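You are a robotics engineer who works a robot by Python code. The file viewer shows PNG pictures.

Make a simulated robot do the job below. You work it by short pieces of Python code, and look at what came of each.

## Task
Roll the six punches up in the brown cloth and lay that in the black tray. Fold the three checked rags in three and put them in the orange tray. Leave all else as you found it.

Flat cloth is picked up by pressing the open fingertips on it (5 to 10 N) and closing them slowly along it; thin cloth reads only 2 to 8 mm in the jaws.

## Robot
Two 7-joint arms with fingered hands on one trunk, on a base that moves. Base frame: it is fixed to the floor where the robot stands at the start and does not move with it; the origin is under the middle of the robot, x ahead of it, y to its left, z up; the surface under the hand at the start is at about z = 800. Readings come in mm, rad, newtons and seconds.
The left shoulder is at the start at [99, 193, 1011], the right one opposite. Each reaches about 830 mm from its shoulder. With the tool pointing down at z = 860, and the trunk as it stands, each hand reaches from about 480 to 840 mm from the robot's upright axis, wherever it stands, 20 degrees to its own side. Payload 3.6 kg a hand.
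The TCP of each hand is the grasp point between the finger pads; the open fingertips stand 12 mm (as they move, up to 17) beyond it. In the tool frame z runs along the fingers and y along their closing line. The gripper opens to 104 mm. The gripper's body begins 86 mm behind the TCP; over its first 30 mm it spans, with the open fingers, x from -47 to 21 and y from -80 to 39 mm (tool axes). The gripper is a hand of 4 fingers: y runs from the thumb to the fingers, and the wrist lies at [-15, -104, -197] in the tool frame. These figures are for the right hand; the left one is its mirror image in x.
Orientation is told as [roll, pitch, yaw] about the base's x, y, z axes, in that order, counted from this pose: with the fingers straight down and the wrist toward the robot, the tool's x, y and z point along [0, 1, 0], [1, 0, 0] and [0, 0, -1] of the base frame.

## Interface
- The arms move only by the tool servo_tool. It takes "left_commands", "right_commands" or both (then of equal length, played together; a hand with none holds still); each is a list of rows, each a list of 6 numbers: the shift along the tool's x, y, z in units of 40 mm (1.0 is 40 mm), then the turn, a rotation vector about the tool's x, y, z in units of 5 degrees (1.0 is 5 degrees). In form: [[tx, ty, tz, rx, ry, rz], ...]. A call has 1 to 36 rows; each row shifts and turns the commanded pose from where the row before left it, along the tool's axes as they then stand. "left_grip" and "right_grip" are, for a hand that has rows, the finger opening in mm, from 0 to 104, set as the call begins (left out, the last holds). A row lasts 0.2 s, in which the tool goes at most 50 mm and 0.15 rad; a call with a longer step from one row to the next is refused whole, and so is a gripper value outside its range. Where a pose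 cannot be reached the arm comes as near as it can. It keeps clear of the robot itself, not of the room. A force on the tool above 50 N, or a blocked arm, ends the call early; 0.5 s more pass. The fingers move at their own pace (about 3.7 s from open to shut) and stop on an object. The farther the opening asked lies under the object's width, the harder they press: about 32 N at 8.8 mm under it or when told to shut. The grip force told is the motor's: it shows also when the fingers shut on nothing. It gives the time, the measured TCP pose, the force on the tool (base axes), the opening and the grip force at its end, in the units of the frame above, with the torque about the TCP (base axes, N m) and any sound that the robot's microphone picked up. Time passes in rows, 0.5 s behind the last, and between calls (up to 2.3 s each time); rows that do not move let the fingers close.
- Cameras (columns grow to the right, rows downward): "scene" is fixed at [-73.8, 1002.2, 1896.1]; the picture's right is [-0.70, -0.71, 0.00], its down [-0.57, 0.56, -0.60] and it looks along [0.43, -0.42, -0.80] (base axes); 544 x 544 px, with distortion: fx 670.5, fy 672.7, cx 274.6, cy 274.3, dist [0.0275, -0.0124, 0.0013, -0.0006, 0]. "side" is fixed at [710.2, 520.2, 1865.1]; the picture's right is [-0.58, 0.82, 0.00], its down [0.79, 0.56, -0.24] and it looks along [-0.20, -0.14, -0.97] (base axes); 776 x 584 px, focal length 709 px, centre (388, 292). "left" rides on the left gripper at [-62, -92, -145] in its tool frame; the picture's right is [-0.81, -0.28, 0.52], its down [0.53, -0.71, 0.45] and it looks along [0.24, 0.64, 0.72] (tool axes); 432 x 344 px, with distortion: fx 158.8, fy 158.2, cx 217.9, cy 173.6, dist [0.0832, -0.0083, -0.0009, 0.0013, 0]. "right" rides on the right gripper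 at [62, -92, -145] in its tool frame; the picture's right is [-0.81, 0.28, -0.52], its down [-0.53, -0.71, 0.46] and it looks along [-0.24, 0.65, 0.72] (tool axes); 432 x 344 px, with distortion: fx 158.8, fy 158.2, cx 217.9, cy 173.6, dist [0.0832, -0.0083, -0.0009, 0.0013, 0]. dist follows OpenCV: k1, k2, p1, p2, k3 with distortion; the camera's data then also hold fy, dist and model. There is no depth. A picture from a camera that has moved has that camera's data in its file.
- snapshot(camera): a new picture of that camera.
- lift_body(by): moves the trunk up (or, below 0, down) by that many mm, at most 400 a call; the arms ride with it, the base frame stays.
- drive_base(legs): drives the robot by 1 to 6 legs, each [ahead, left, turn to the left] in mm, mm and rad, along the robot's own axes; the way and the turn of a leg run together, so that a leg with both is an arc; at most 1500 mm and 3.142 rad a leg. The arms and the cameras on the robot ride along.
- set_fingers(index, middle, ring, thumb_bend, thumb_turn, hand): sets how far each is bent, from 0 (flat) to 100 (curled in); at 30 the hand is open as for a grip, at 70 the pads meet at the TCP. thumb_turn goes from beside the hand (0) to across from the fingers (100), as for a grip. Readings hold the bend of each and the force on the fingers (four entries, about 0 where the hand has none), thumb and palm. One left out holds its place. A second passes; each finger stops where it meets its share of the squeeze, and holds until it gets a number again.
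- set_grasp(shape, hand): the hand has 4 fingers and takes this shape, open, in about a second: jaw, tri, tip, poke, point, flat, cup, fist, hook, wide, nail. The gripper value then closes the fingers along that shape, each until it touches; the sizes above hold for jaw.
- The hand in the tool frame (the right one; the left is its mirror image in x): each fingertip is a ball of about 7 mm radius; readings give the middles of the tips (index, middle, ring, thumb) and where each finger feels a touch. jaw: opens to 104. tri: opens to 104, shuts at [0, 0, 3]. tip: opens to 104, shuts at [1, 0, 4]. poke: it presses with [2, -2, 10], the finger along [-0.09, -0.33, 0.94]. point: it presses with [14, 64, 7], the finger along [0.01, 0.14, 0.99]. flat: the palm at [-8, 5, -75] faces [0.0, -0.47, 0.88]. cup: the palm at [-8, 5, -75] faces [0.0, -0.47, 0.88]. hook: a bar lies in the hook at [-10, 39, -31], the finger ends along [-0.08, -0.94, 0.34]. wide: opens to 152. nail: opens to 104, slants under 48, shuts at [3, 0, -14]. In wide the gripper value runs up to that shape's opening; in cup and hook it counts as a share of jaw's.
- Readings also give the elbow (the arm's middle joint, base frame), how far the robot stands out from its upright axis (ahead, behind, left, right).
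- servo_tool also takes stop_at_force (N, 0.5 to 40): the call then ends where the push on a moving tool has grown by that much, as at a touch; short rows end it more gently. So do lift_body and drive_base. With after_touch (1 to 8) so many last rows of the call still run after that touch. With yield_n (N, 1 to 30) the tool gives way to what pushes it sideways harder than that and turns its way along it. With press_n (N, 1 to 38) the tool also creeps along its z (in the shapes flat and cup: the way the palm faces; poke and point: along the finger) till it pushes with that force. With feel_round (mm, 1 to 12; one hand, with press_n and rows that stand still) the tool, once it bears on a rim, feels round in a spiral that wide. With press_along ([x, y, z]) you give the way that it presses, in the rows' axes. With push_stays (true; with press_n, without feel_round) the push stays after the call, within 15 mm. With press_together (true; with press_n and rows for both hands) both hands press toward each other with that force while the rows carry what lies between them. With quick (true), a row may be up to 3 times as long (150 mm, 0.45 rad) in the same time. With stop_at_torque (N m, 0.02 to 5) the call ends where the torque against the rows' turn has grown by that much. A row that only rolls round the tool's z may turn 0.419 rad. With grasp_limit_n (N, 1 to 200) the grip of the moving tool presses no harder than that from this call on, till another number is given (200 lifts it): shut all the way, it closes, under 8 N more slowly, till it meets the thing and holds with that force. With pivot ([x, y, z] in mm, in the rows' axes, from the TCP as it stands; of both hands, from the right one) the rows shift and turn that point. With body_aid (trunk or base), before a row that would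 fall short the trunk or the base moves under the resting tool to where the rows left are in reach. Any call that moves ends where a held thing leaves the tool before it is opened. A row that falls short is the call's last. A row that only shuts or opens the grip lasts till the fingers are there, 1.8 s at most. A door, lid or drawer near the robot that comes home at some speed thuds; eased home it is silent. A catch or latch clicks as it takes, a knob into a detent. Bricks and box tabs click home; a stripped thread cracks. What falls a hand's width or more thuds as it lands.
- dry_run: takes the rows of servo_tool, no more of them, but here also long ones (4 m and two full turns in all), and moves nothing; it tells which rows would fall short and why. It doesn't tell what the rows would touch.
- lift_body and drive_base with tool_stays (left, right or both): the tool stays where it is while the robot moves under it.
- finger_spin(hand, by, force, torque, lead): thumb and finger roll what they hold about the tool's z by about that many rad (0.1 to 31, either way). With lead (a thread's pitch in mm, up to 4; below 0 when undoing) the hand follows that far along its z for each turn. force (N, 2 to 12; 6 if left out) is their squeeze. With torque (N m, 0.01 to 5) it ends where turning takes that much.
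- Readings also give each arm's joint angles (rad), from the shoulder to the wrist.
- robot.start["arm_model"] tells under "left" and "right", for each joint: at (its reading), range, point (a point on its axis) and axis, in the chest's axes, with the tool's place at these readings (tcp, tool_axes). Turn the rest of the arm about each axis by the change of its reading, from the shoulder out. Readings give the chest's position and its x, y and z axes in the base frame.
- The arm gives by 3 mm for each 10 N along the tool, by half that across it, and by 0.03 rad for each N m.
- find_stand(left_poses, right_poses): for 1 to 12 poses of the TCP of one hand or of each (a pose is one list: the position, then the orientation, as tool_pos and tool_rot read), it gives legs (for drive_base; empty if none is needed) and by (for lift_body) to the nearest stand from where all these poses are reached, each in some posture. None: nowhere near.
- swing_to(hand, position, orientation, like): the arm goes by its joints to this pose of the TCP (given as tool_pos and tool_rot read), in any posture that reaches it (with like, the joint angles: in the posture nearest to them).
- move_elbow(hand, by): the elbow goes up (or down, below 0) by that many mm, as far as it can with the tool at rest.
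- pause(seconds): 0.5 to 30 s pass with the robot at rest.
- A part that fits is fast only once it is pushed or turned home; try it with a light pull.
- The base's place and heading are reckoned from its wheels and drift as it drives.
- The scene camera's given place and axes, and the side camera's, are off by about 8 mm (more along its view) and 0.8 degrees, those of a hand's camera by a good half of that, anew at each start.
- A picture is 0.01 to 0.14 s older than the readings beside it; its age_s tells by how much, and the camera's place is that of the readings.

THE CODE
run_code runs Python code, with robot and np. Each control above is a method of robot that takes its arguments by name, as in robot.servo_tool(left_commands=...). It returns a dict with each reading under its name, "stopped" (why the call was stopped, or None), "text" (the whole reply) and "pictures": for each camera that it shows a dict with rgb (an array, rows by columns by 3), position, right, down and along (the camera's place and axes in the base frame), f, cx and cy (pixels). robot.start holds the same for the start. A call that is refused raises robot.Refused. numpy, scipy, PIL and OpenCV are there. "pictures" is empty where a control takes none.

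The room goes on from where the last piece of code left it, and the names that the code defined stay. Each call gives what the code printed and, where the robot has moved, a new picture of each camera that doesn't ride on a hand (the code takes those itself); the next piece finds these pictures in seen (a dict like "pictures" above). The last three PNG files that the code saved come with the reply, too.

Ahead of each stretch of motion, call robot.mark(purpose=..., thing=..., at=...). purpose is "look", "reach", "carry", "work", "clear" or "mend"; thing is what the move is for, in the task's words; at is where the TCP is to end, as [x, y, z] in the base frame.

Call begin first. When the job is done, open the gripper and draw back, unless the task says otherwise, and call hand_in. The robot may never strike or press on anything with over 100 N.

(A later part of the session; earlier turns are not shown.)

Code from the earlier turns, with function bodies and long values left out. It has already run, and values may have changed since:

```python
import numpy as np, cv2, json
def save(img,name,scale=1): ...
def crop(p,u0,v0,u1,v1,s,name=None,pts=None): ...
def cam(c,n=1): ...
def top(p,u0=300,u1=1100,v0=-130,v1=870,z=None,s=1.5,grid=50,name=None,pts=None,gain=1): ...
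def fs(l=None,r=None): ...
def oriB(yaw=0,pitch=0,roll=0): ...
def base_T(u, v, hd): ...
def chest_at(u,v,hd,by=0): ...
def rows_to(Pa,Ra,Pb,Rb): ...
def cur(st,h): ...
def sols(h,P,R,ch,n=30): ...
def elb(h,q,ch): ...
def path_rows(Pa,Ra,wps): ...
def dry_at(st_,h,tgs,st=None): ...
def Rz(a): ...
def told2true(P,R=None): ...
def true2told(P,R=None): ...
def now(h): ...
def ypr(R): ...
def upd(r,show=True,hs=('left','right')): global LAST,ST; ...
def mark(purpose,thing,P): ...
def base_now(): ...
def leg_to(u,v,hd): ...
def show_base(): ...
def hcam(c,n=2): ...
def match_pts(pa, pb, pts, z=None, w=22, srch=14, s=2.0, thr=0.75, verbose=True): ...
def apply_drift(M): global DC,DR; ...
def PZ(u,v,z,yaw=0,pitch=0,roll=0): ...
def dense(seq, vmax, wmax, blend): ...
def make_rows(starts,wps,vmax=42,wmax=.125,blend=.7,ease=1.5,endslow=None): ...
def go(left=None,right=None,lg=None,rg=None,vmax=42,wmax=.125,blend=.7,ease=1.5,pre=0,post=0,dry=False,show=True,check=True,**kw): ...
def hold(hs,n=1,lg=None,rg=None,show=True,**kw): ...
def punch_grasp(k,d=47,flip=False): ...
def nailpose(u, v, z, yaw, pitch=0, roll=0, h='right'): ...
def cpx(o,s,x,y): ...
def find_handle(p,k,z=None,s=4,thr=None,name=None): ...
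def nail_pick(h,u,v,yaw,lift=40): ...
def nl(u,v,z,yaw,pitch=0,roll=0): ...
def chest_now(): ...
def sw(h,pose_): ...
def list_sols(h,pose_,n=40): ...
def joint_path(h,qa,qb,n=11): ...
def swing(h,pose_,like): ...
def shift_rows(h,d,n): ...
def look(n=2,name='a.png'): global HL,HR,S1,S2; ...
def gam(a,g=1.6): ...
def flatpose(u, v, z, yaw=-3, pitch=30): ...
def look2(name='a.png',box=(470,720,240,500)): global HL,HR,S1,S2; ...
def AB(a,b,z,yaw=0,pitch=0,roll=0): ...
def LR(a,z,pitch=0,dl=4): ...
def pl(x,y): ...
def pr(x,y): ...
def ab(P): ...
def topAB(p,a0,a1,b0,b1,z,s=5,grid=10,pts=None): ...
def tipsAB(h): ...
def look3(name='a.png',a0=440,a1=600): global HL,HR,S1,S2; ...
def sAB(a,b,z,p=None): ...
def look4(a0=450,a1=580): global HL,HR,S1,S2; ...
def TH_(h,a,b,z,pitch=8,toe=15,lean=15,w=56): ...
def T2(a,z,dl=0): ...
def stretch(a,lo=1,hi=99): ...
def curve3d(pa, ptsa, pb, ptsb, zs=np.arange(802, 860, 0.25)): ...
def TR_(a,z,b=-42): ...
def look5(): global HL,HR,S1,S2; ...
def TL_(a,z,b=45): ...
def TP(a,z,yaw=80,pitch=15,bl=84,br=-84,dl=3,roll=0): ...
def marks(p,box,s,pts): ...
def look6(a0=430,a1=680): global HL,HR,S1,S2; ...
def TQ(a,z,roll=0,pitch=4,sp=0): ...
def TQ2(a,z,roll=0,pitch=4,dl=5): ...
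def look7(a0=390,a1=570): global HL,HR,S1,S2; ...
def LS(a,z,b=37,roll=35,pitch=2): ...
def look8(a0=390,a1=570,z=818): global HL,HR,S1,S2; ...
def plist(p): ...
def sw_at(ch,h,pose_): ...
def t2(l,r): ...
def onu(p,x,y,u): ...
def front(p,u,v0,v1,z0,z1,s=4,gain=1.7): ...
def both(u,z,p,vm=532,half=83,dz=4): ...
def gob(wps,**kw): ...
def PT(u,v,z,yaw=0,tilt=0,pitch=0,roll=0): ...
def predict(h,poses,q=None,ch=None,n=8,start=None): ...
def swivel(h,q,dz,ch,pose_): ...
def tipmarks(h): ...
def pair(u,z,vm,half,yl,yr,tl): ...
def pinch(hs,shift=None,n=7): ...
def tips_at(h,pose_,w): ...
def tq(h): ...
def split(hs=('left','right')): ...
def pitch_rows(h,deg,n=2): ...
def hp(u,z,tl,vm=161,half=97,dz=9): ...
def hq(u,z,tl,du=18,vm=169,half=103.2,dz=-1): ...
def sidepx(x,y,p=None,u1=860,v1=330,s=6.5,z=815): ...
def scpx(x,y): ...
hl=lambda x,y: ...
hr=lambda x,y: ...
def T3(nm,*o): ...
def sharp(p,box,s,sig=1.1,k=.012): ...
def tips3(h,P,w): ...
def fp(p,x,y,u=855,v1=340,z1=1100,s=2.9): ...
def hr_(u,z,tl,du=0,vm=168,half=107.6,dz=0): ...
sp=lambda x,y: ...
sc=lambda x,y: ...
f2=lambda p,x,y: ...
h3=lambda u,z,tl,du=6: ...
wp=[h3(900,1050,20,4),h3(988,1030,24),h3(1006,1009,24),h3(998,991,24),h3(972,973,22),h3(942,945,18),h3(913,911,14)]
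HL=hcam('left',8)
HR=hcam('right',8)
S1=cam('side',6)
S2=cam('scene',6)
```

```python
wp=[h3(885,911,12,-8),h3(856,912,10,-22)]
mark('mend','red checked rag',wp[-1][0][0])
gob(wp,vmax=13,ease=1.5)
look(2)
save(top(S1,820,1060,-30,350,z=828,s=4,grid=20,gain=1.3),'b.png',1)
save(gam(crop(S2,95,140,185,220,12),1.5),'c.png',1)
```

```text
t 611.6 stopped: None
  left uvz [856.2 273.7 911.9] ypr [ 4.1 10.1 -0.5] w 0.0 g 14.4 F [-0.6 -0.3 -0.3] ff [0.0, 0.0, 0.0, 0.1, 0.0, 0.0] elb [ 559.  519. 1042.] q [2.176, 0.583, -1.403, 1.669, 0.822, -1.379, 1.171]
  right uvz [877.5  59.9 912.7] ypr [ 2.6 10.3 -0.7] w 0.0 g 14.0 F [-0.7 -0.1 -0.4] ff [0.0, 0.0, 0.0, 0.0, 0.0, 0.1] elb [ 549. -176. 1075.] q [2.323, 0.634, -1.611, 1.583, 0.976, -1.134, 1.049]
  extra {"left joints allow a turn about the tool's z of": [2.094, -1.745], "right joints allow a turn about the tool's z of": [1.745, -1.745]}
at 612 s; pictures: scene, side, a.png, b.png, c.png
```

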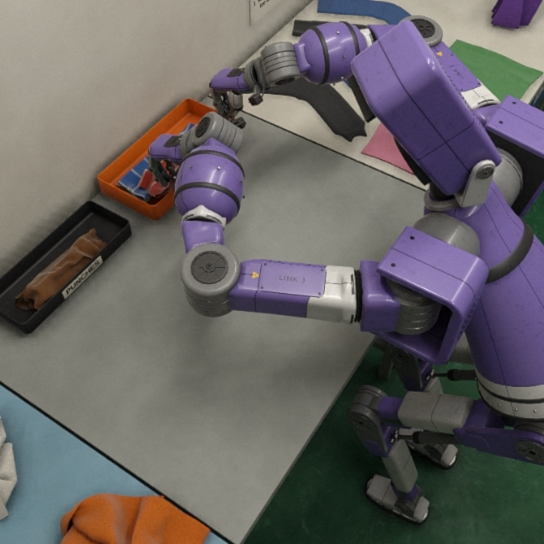

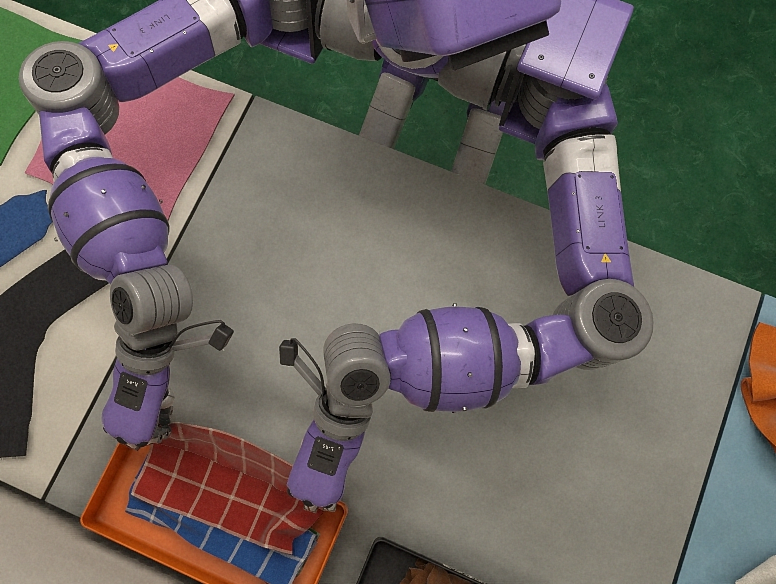

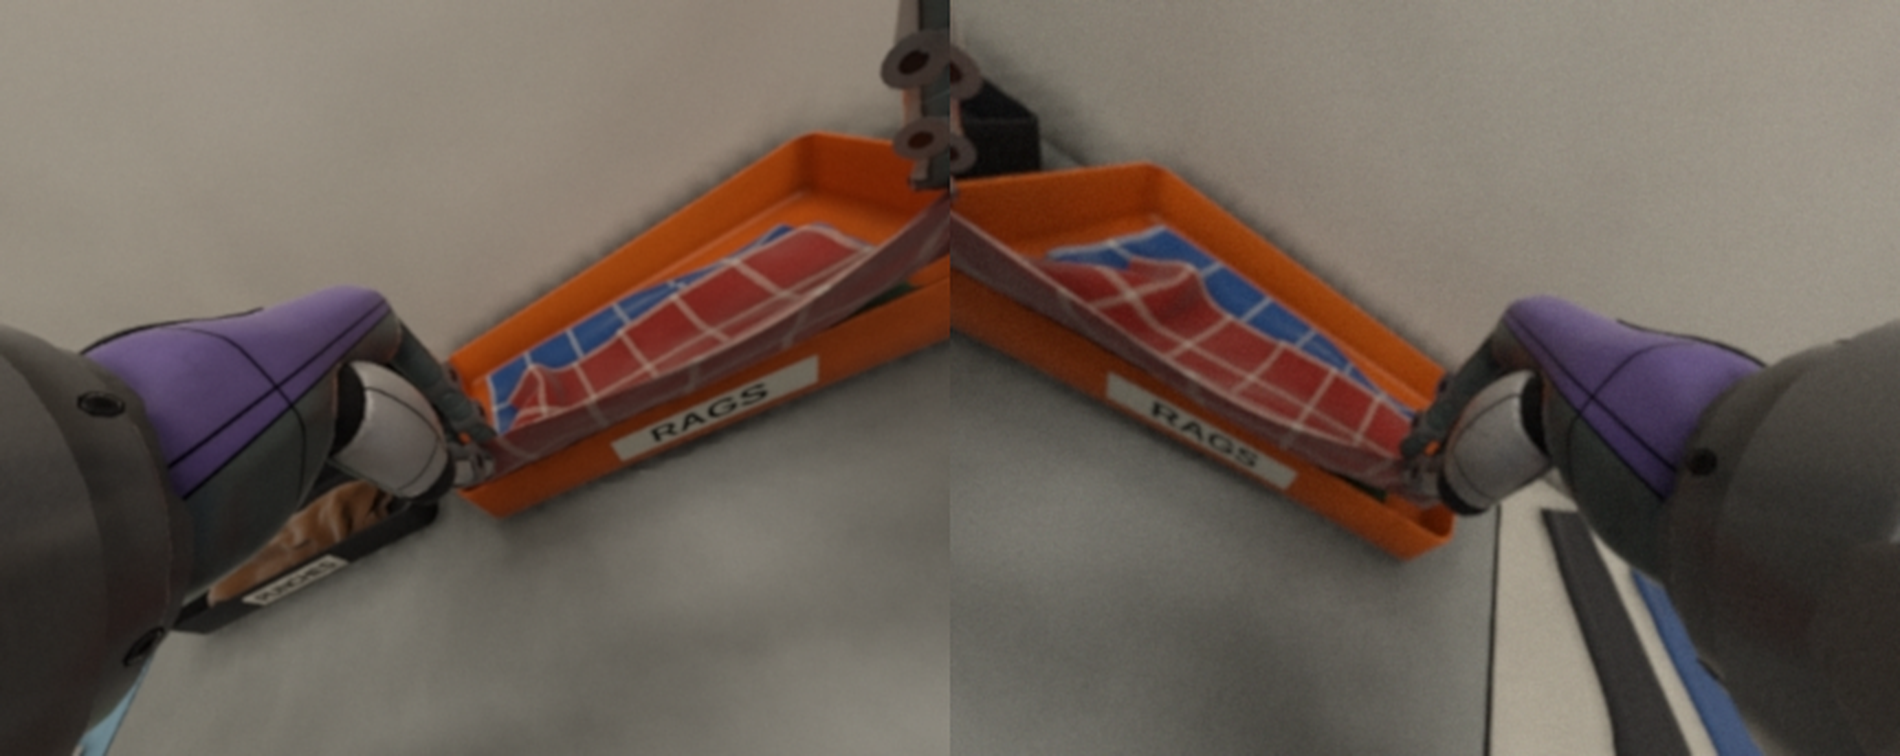

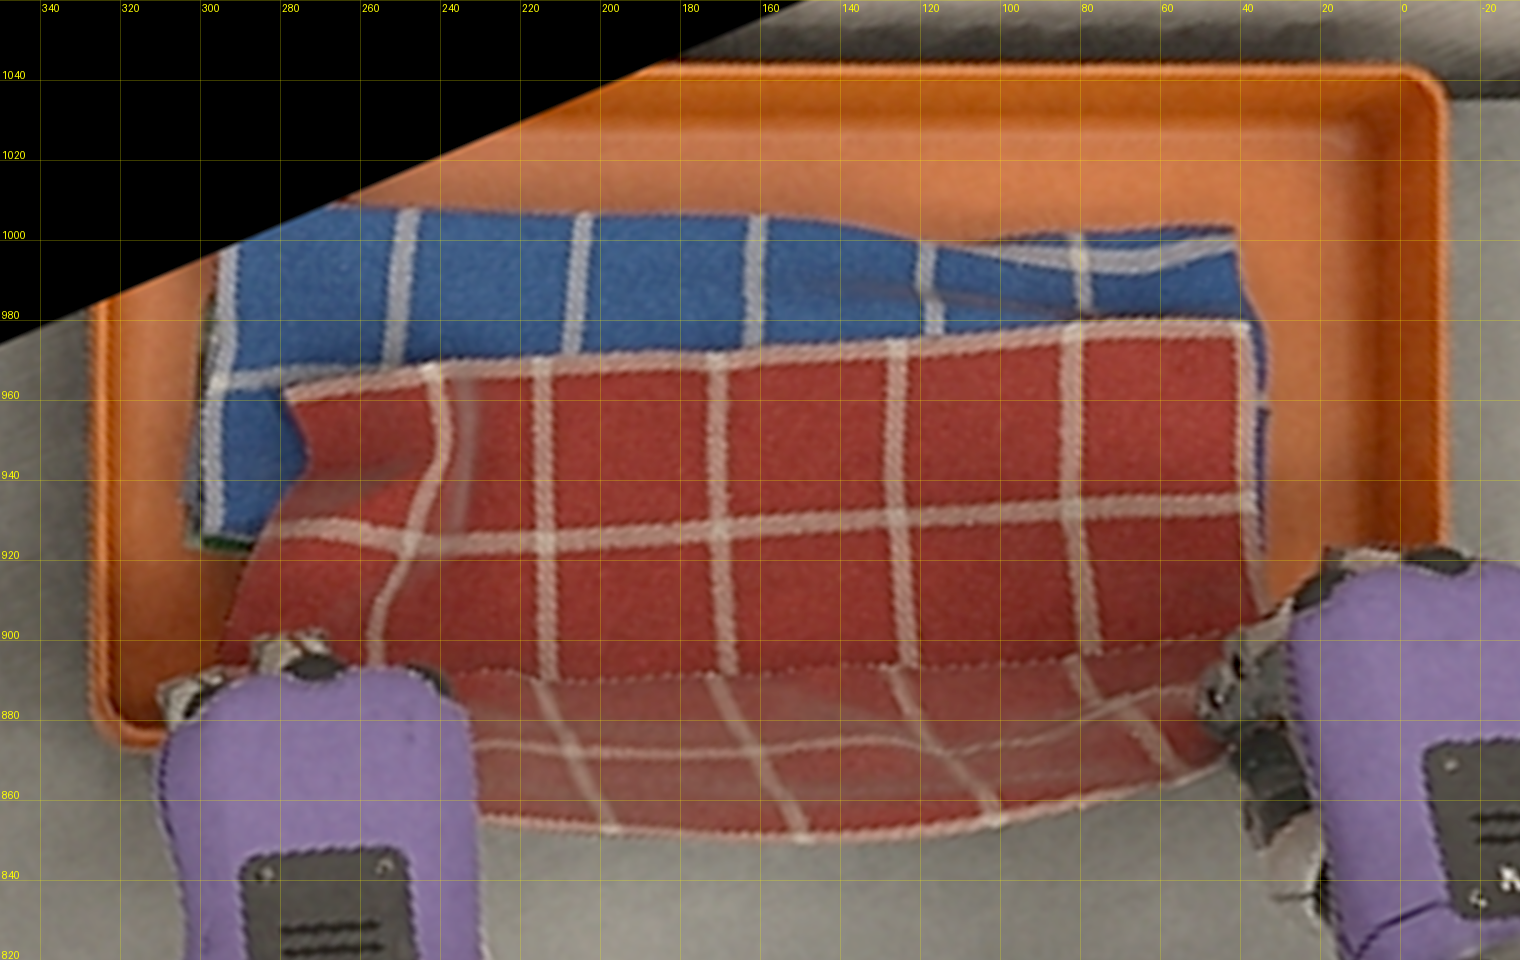

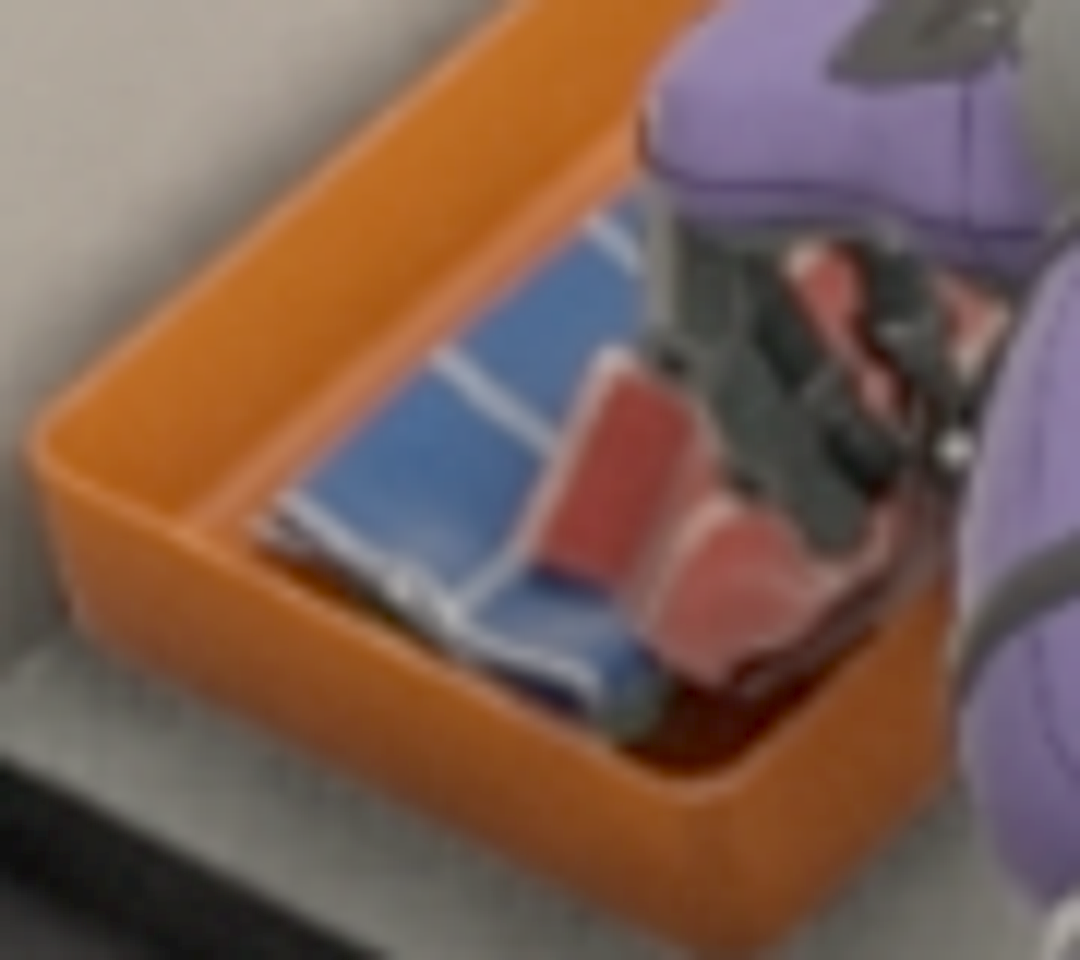

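```python
h4=lambda u,z,tl,du=-6,vm=159: hq(u,z,tl,du,vm,107.4,0.5)
wp=[h4(868,913,11,-18,160),h4(892,912,13,-10,158),h4(908,908,14,-6,158)]
mark('work','red checked rag',wp[-1][0][0])
gob(wp,vmax=13,ease=1.5)
look(2)
save(top(S1,820,1060,-30,350,z=828,s=4,grid=20,gain=1.3),'b.png',1)
save(gam(crop(S2,95,140,185,220,12),1.5),'c.png',1)
```

```text
t 613.8 stopped: None
  left uvz [908.2 265.1 907.9] ypr [ 1.2 13.7 -0.6] w 0.0 g 14.8 F [-0.9 -0.1 -0.1] ff [0.0, 0.0, 0.0, 0.0, 0.0, 0.0] elb [ 570.  495. 1039.] q [2.157, 0.499, -1.419, 1.456, 0.777, -1.204, 1.07]
  right uvz [914.1  50.3 908.1] ypr [ 0.8 13.8 -0.2] w 0.0 g 14.6 F [-1.2 -0.2 -0.4] ff [0.0, 0.1, 0.0, 0.1, 0.0, 0.0] elb [ 555. -165. 1067.] q [2.278, 0.593, -1.606, 1.454, 0.906, -1.049, 1.042]
  extra {"left joints allow a turn about the tool's z of": [1.571, -1.396], "right joints allow a turn about the tool's z of": [1.571, -1.396]}
at 614 s; pictures: scene, side, a.png, b.png, c.png
```

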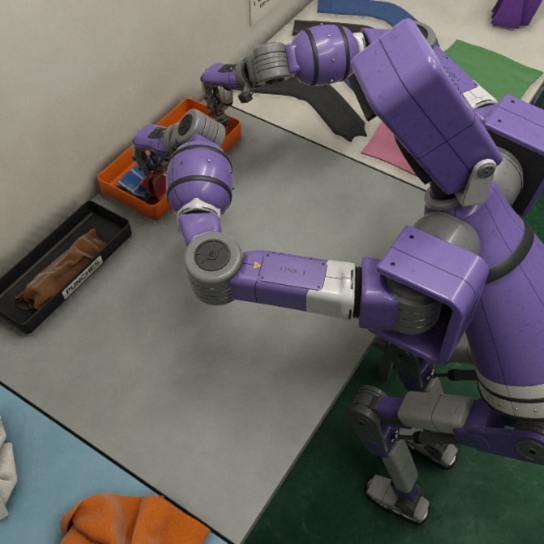

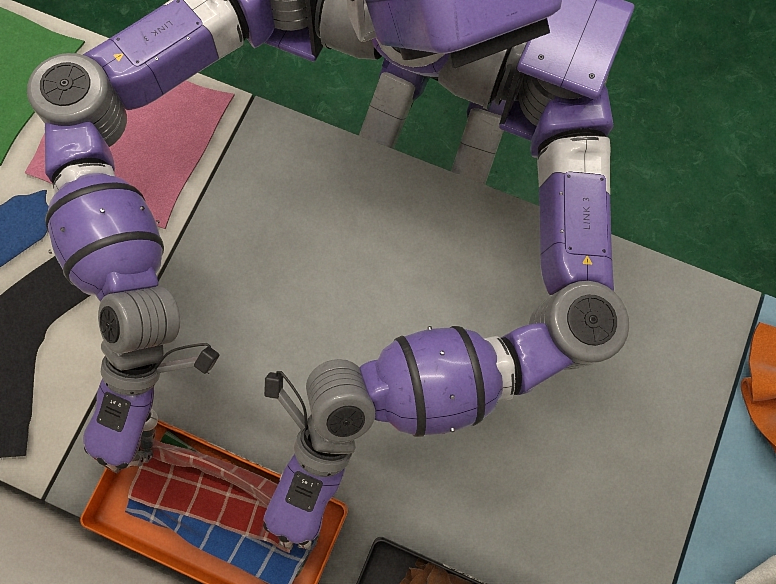

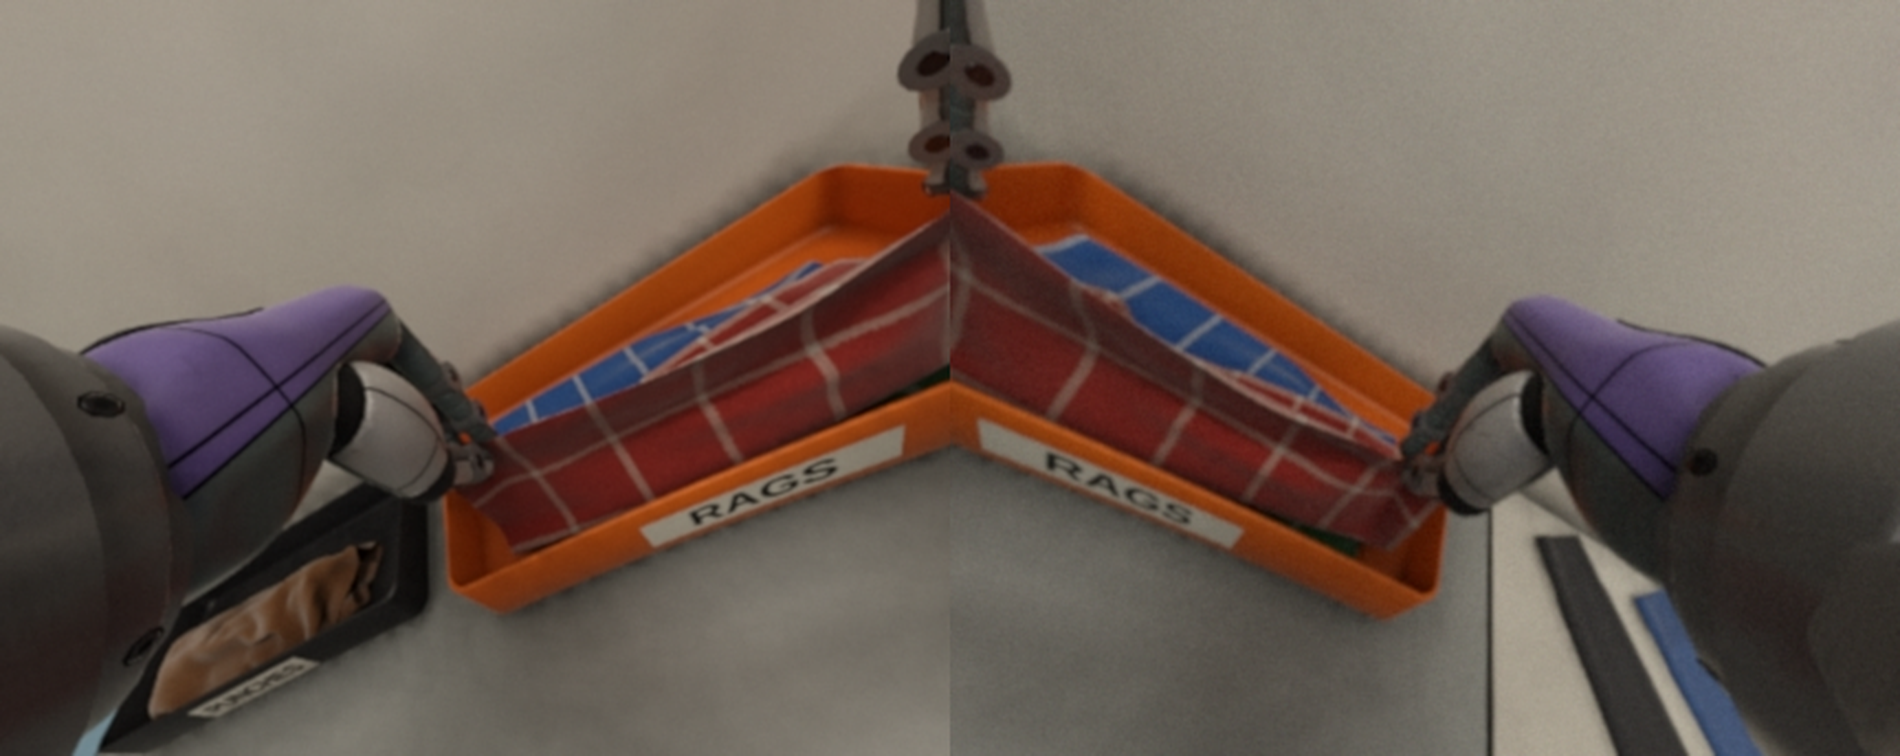

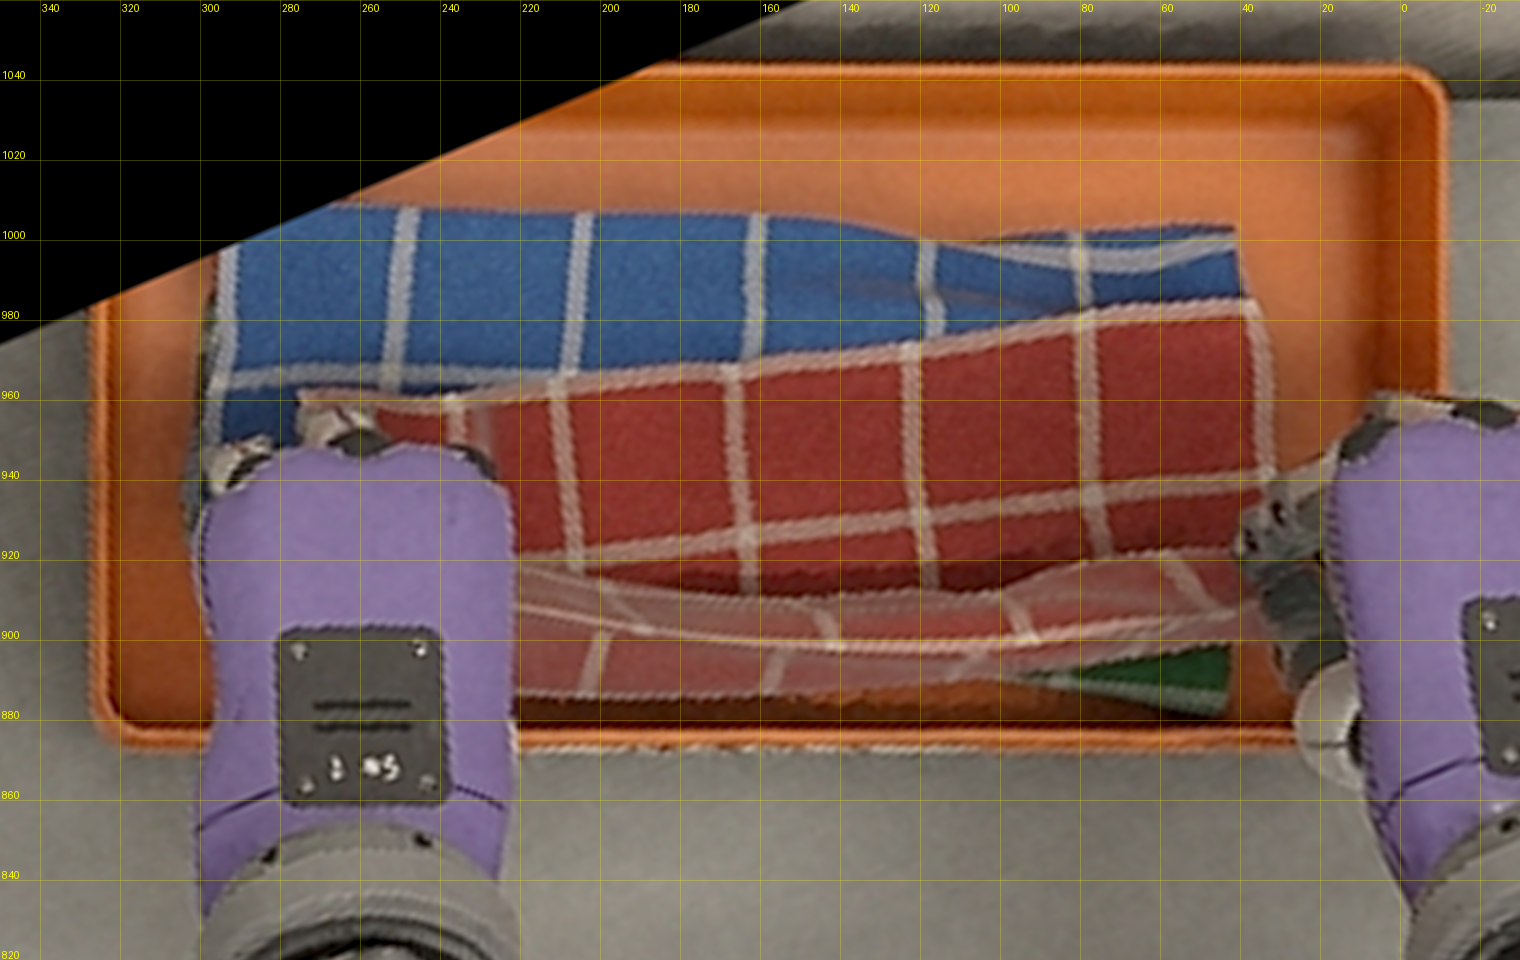

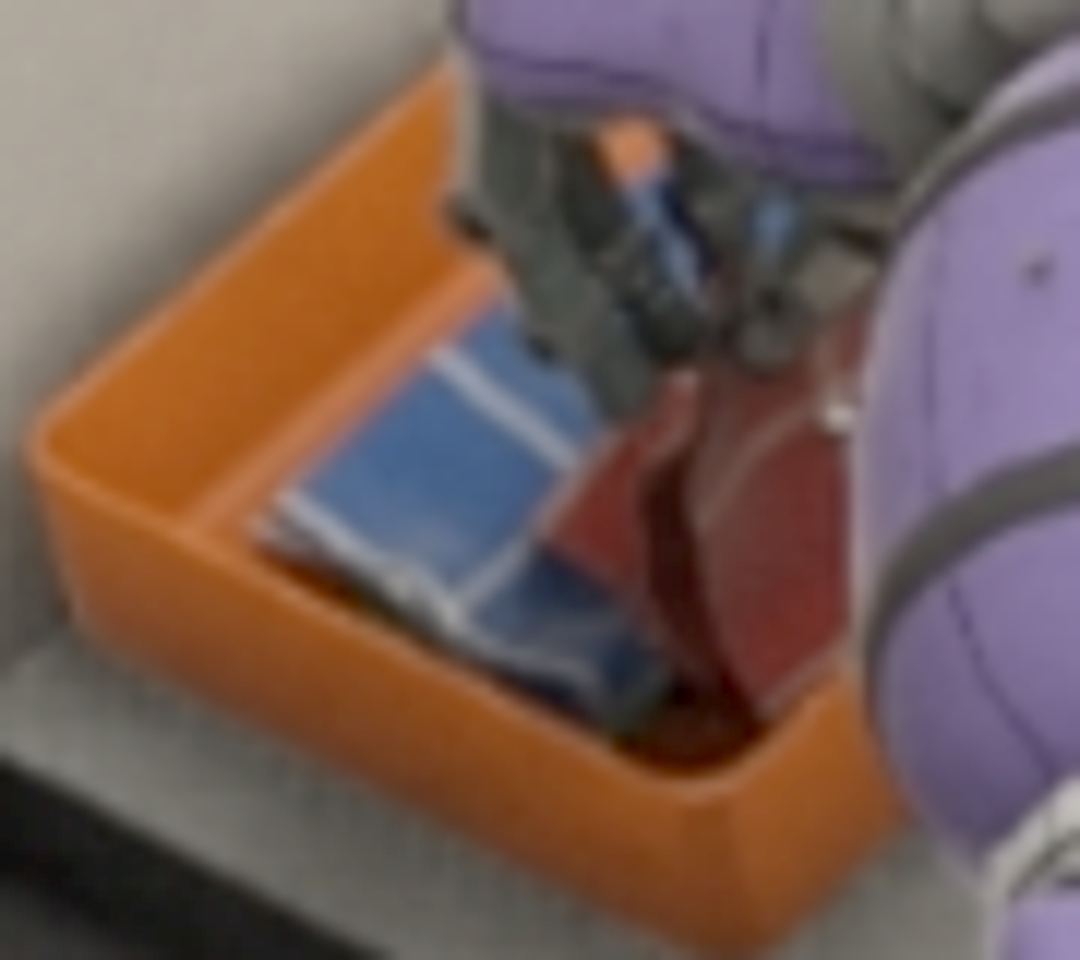

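```python
wp=[h4(925,897,14,-11,160),h4(944,881,14,-14,161),h4(959,862,13,-15,162),h4(967,847,12,-15,162),h4(968,841,12,-15,162)]
mark('work','red checked rag',wp[-1][0][0])
gob(wp,vmax=13,ease=1.5,post=1)
look(2)
save(top(S1,840,1060,-30,350,z=832,s=4,grid=20,gain=1.3),'b.png',1)
save(gam(crop(S2,95,140,185,220,12),1.5),'c.png',1)
```

```text
t 616.3 stopped: None
  left uvz [968.4 269.7 841.5] ypr [ 2.8 12.3 -0.3] w 0.0 g 14.4 F [-0.8 -0.1 -0.1] ff [0.1, 0.0, 0.1, 0.1, 0.0, 0.0] elb [ 586.  443. 1010.] q [2.059, 0.325, -1.424, 1.035, 0.754, -0.998, 0.942]
  right uvz [983.1  55.2 841.3] ypr [ 1.4 11.8 -0.3] w 0.0 g 14.0 F [-0.9 -0.3 -0.3] ff [0.1, 0.0, 0.1, 0.0, 0.0, 0.0] elb [ 584.  -95. 1032.] q [2.15, 0.353, -1.609, 0.932, 0.997, -0.822, 0.798]
  extra {"left joints allow a turn about the tool's z of": [0.873, -0.873], "right joints allow a turn about the tool's z of": [0.873, -0.524]}
at 616 s; pictures: scene, side, a.png, b.png, c.png
```

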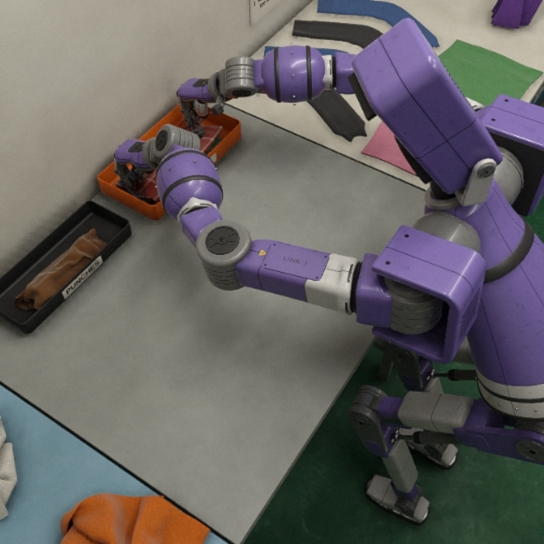

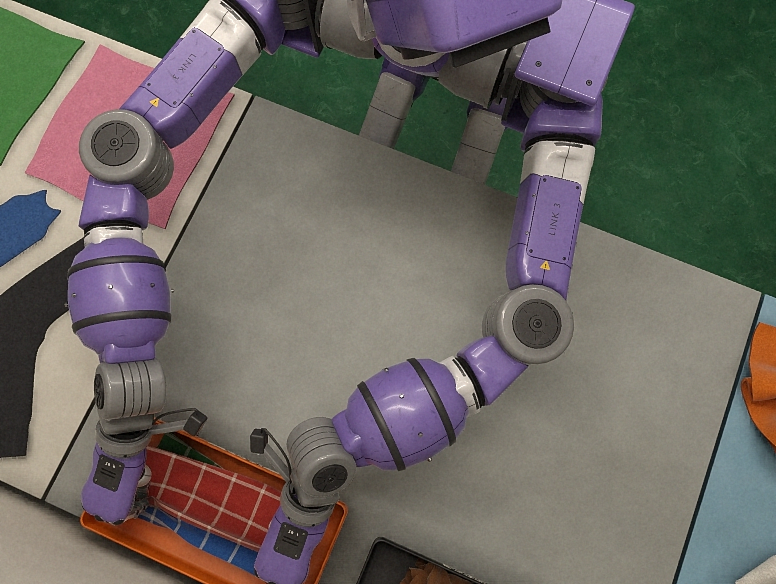

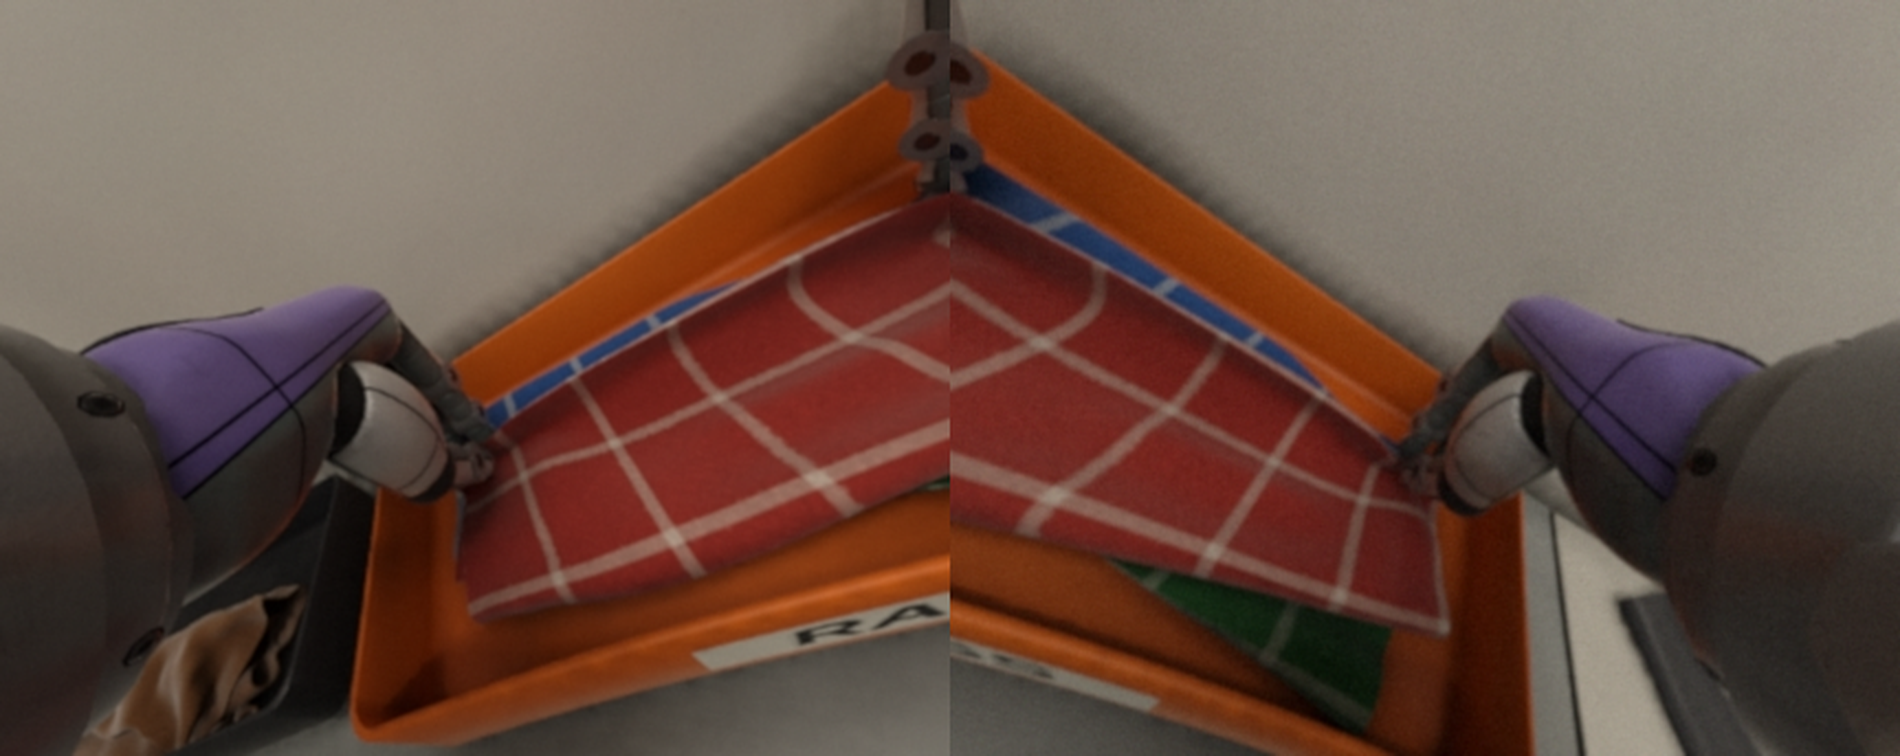

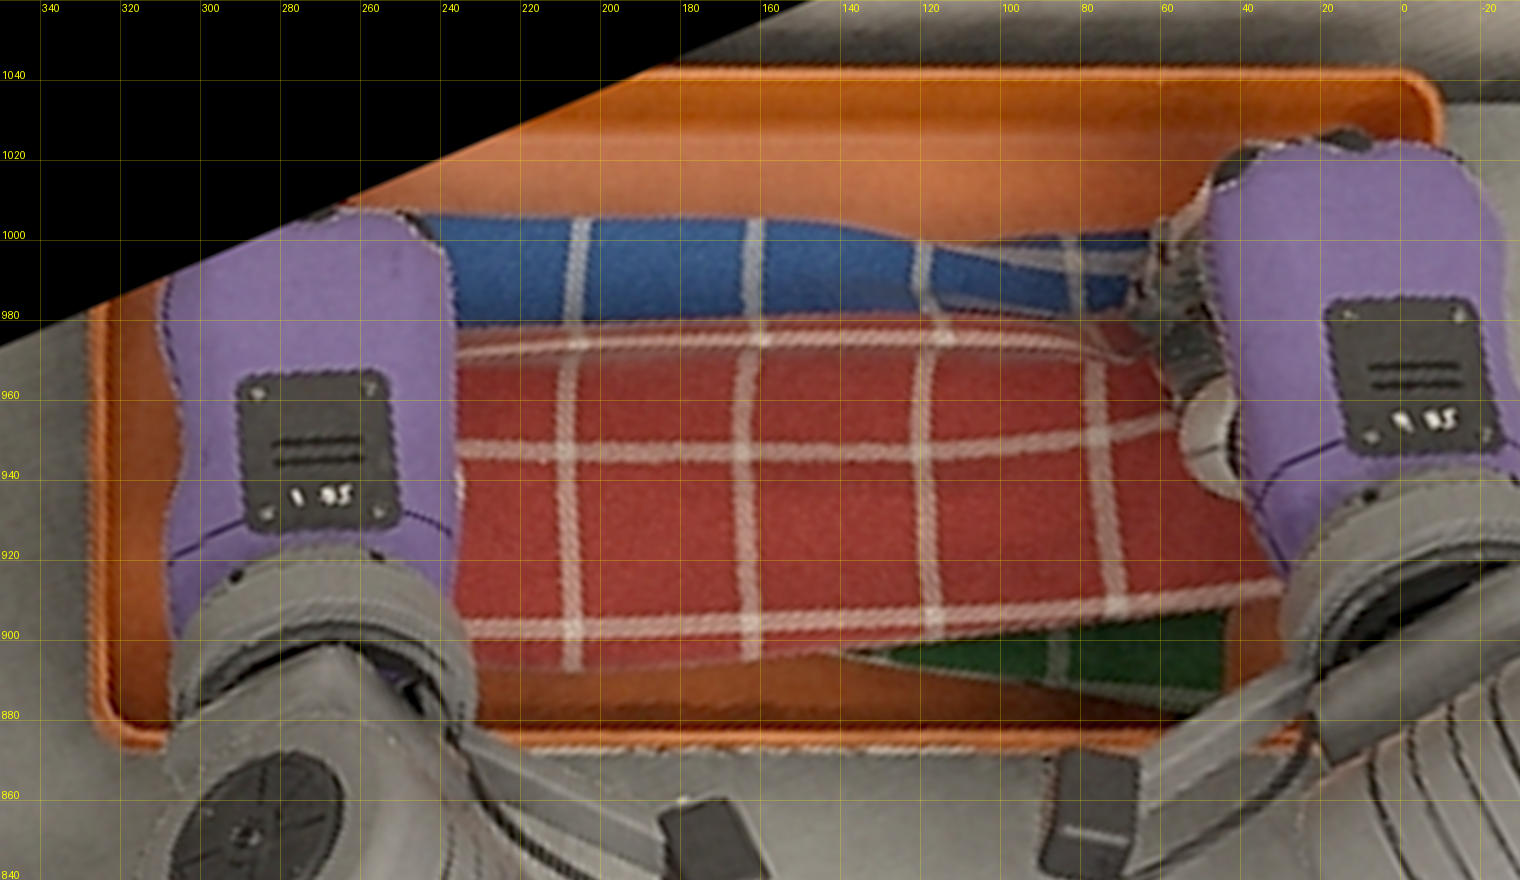

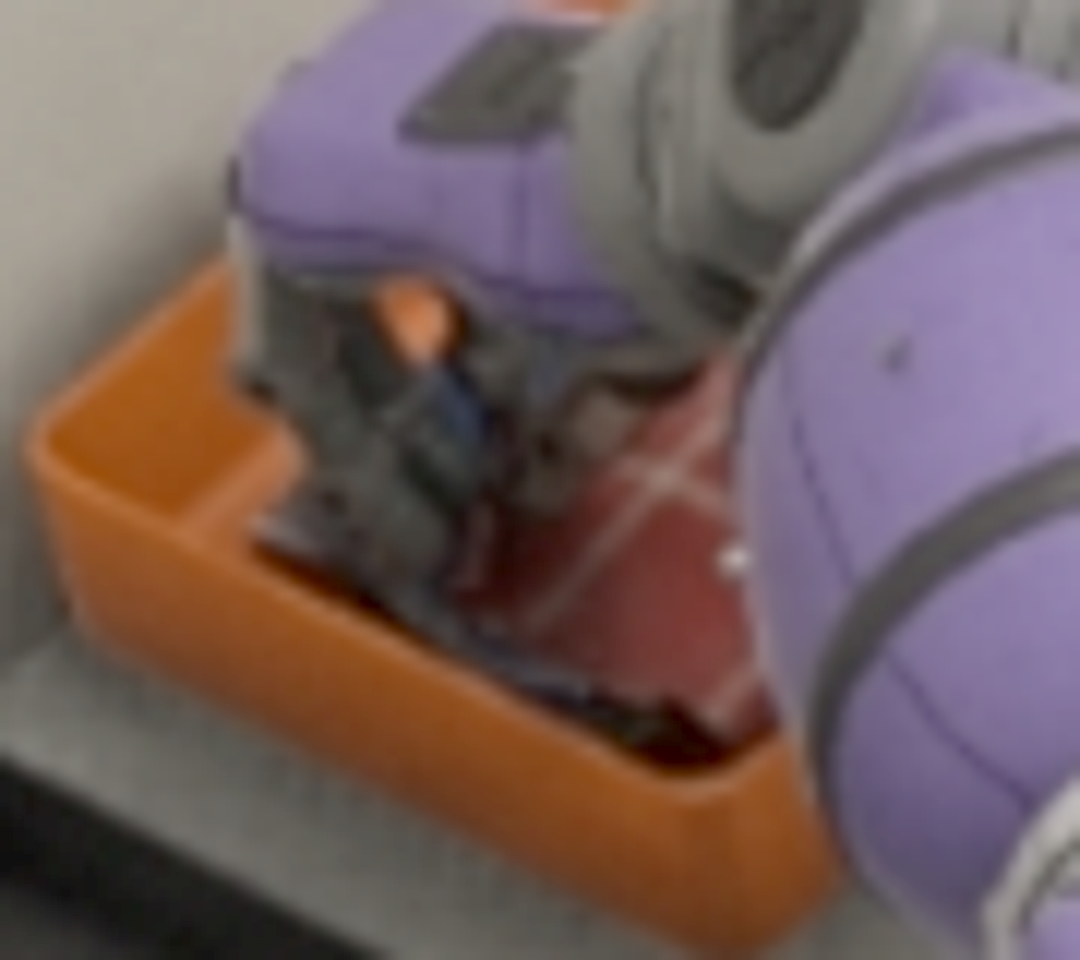

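```python
wp=[h4(972,843,15,-15,162),h4(981,847,20,-14,162),h4(985,857,23,-13,162),h4(981,888,22,-12,162)]
mark('clear','red checked rag',wp[-1][0][0])
gob(wp,lg=20,rg=20,vmax=9,ease=1.5,pre=3)
look(2)
save(top(S1,840,1060,-30,350,z=832,s=4,grid=20,gain=1.3),'b.png',1)
save(gam(crop(S2,95,140,185,220,12),1.5),'c.png',1)
```

```text
t 619.6 stopped: None
  left uvz [981.  269.  887.8] ypr [ 2.5 21.8 -1.1] w 19.1 g 0.0 F [-0.8 -0.4 -0.2] ff [0.1, 0.1, 0.0, 0.0, 0.0, 0.1] elb [ 583.  459. 1021.] q [2.1, 0.375, -1.442, 1.147, 0.618, -0.956, 1.068]
  right uvz [992.7  53.7 889.1] ypr [ 1.4 22.2 -0.4] w 20.2 g 0.0 F [-1.2 -0.5 -0.4] ff [0.1, 0.0, 0.0, 0.1, 0.0, 0.0] elb [ 577. -118. 1044.] q [2.194, 0.431, -1.621, 1.098, 0.775, -0.785, 1.011]
  extra {"left joints allow a turn about the tool's z of": [0.698, -1.047], "right joints allow a turn about the tool's z of": [1.047, -0.349]}
at 620 s; pictures: scene, side, a.png, b.png, c.png
```

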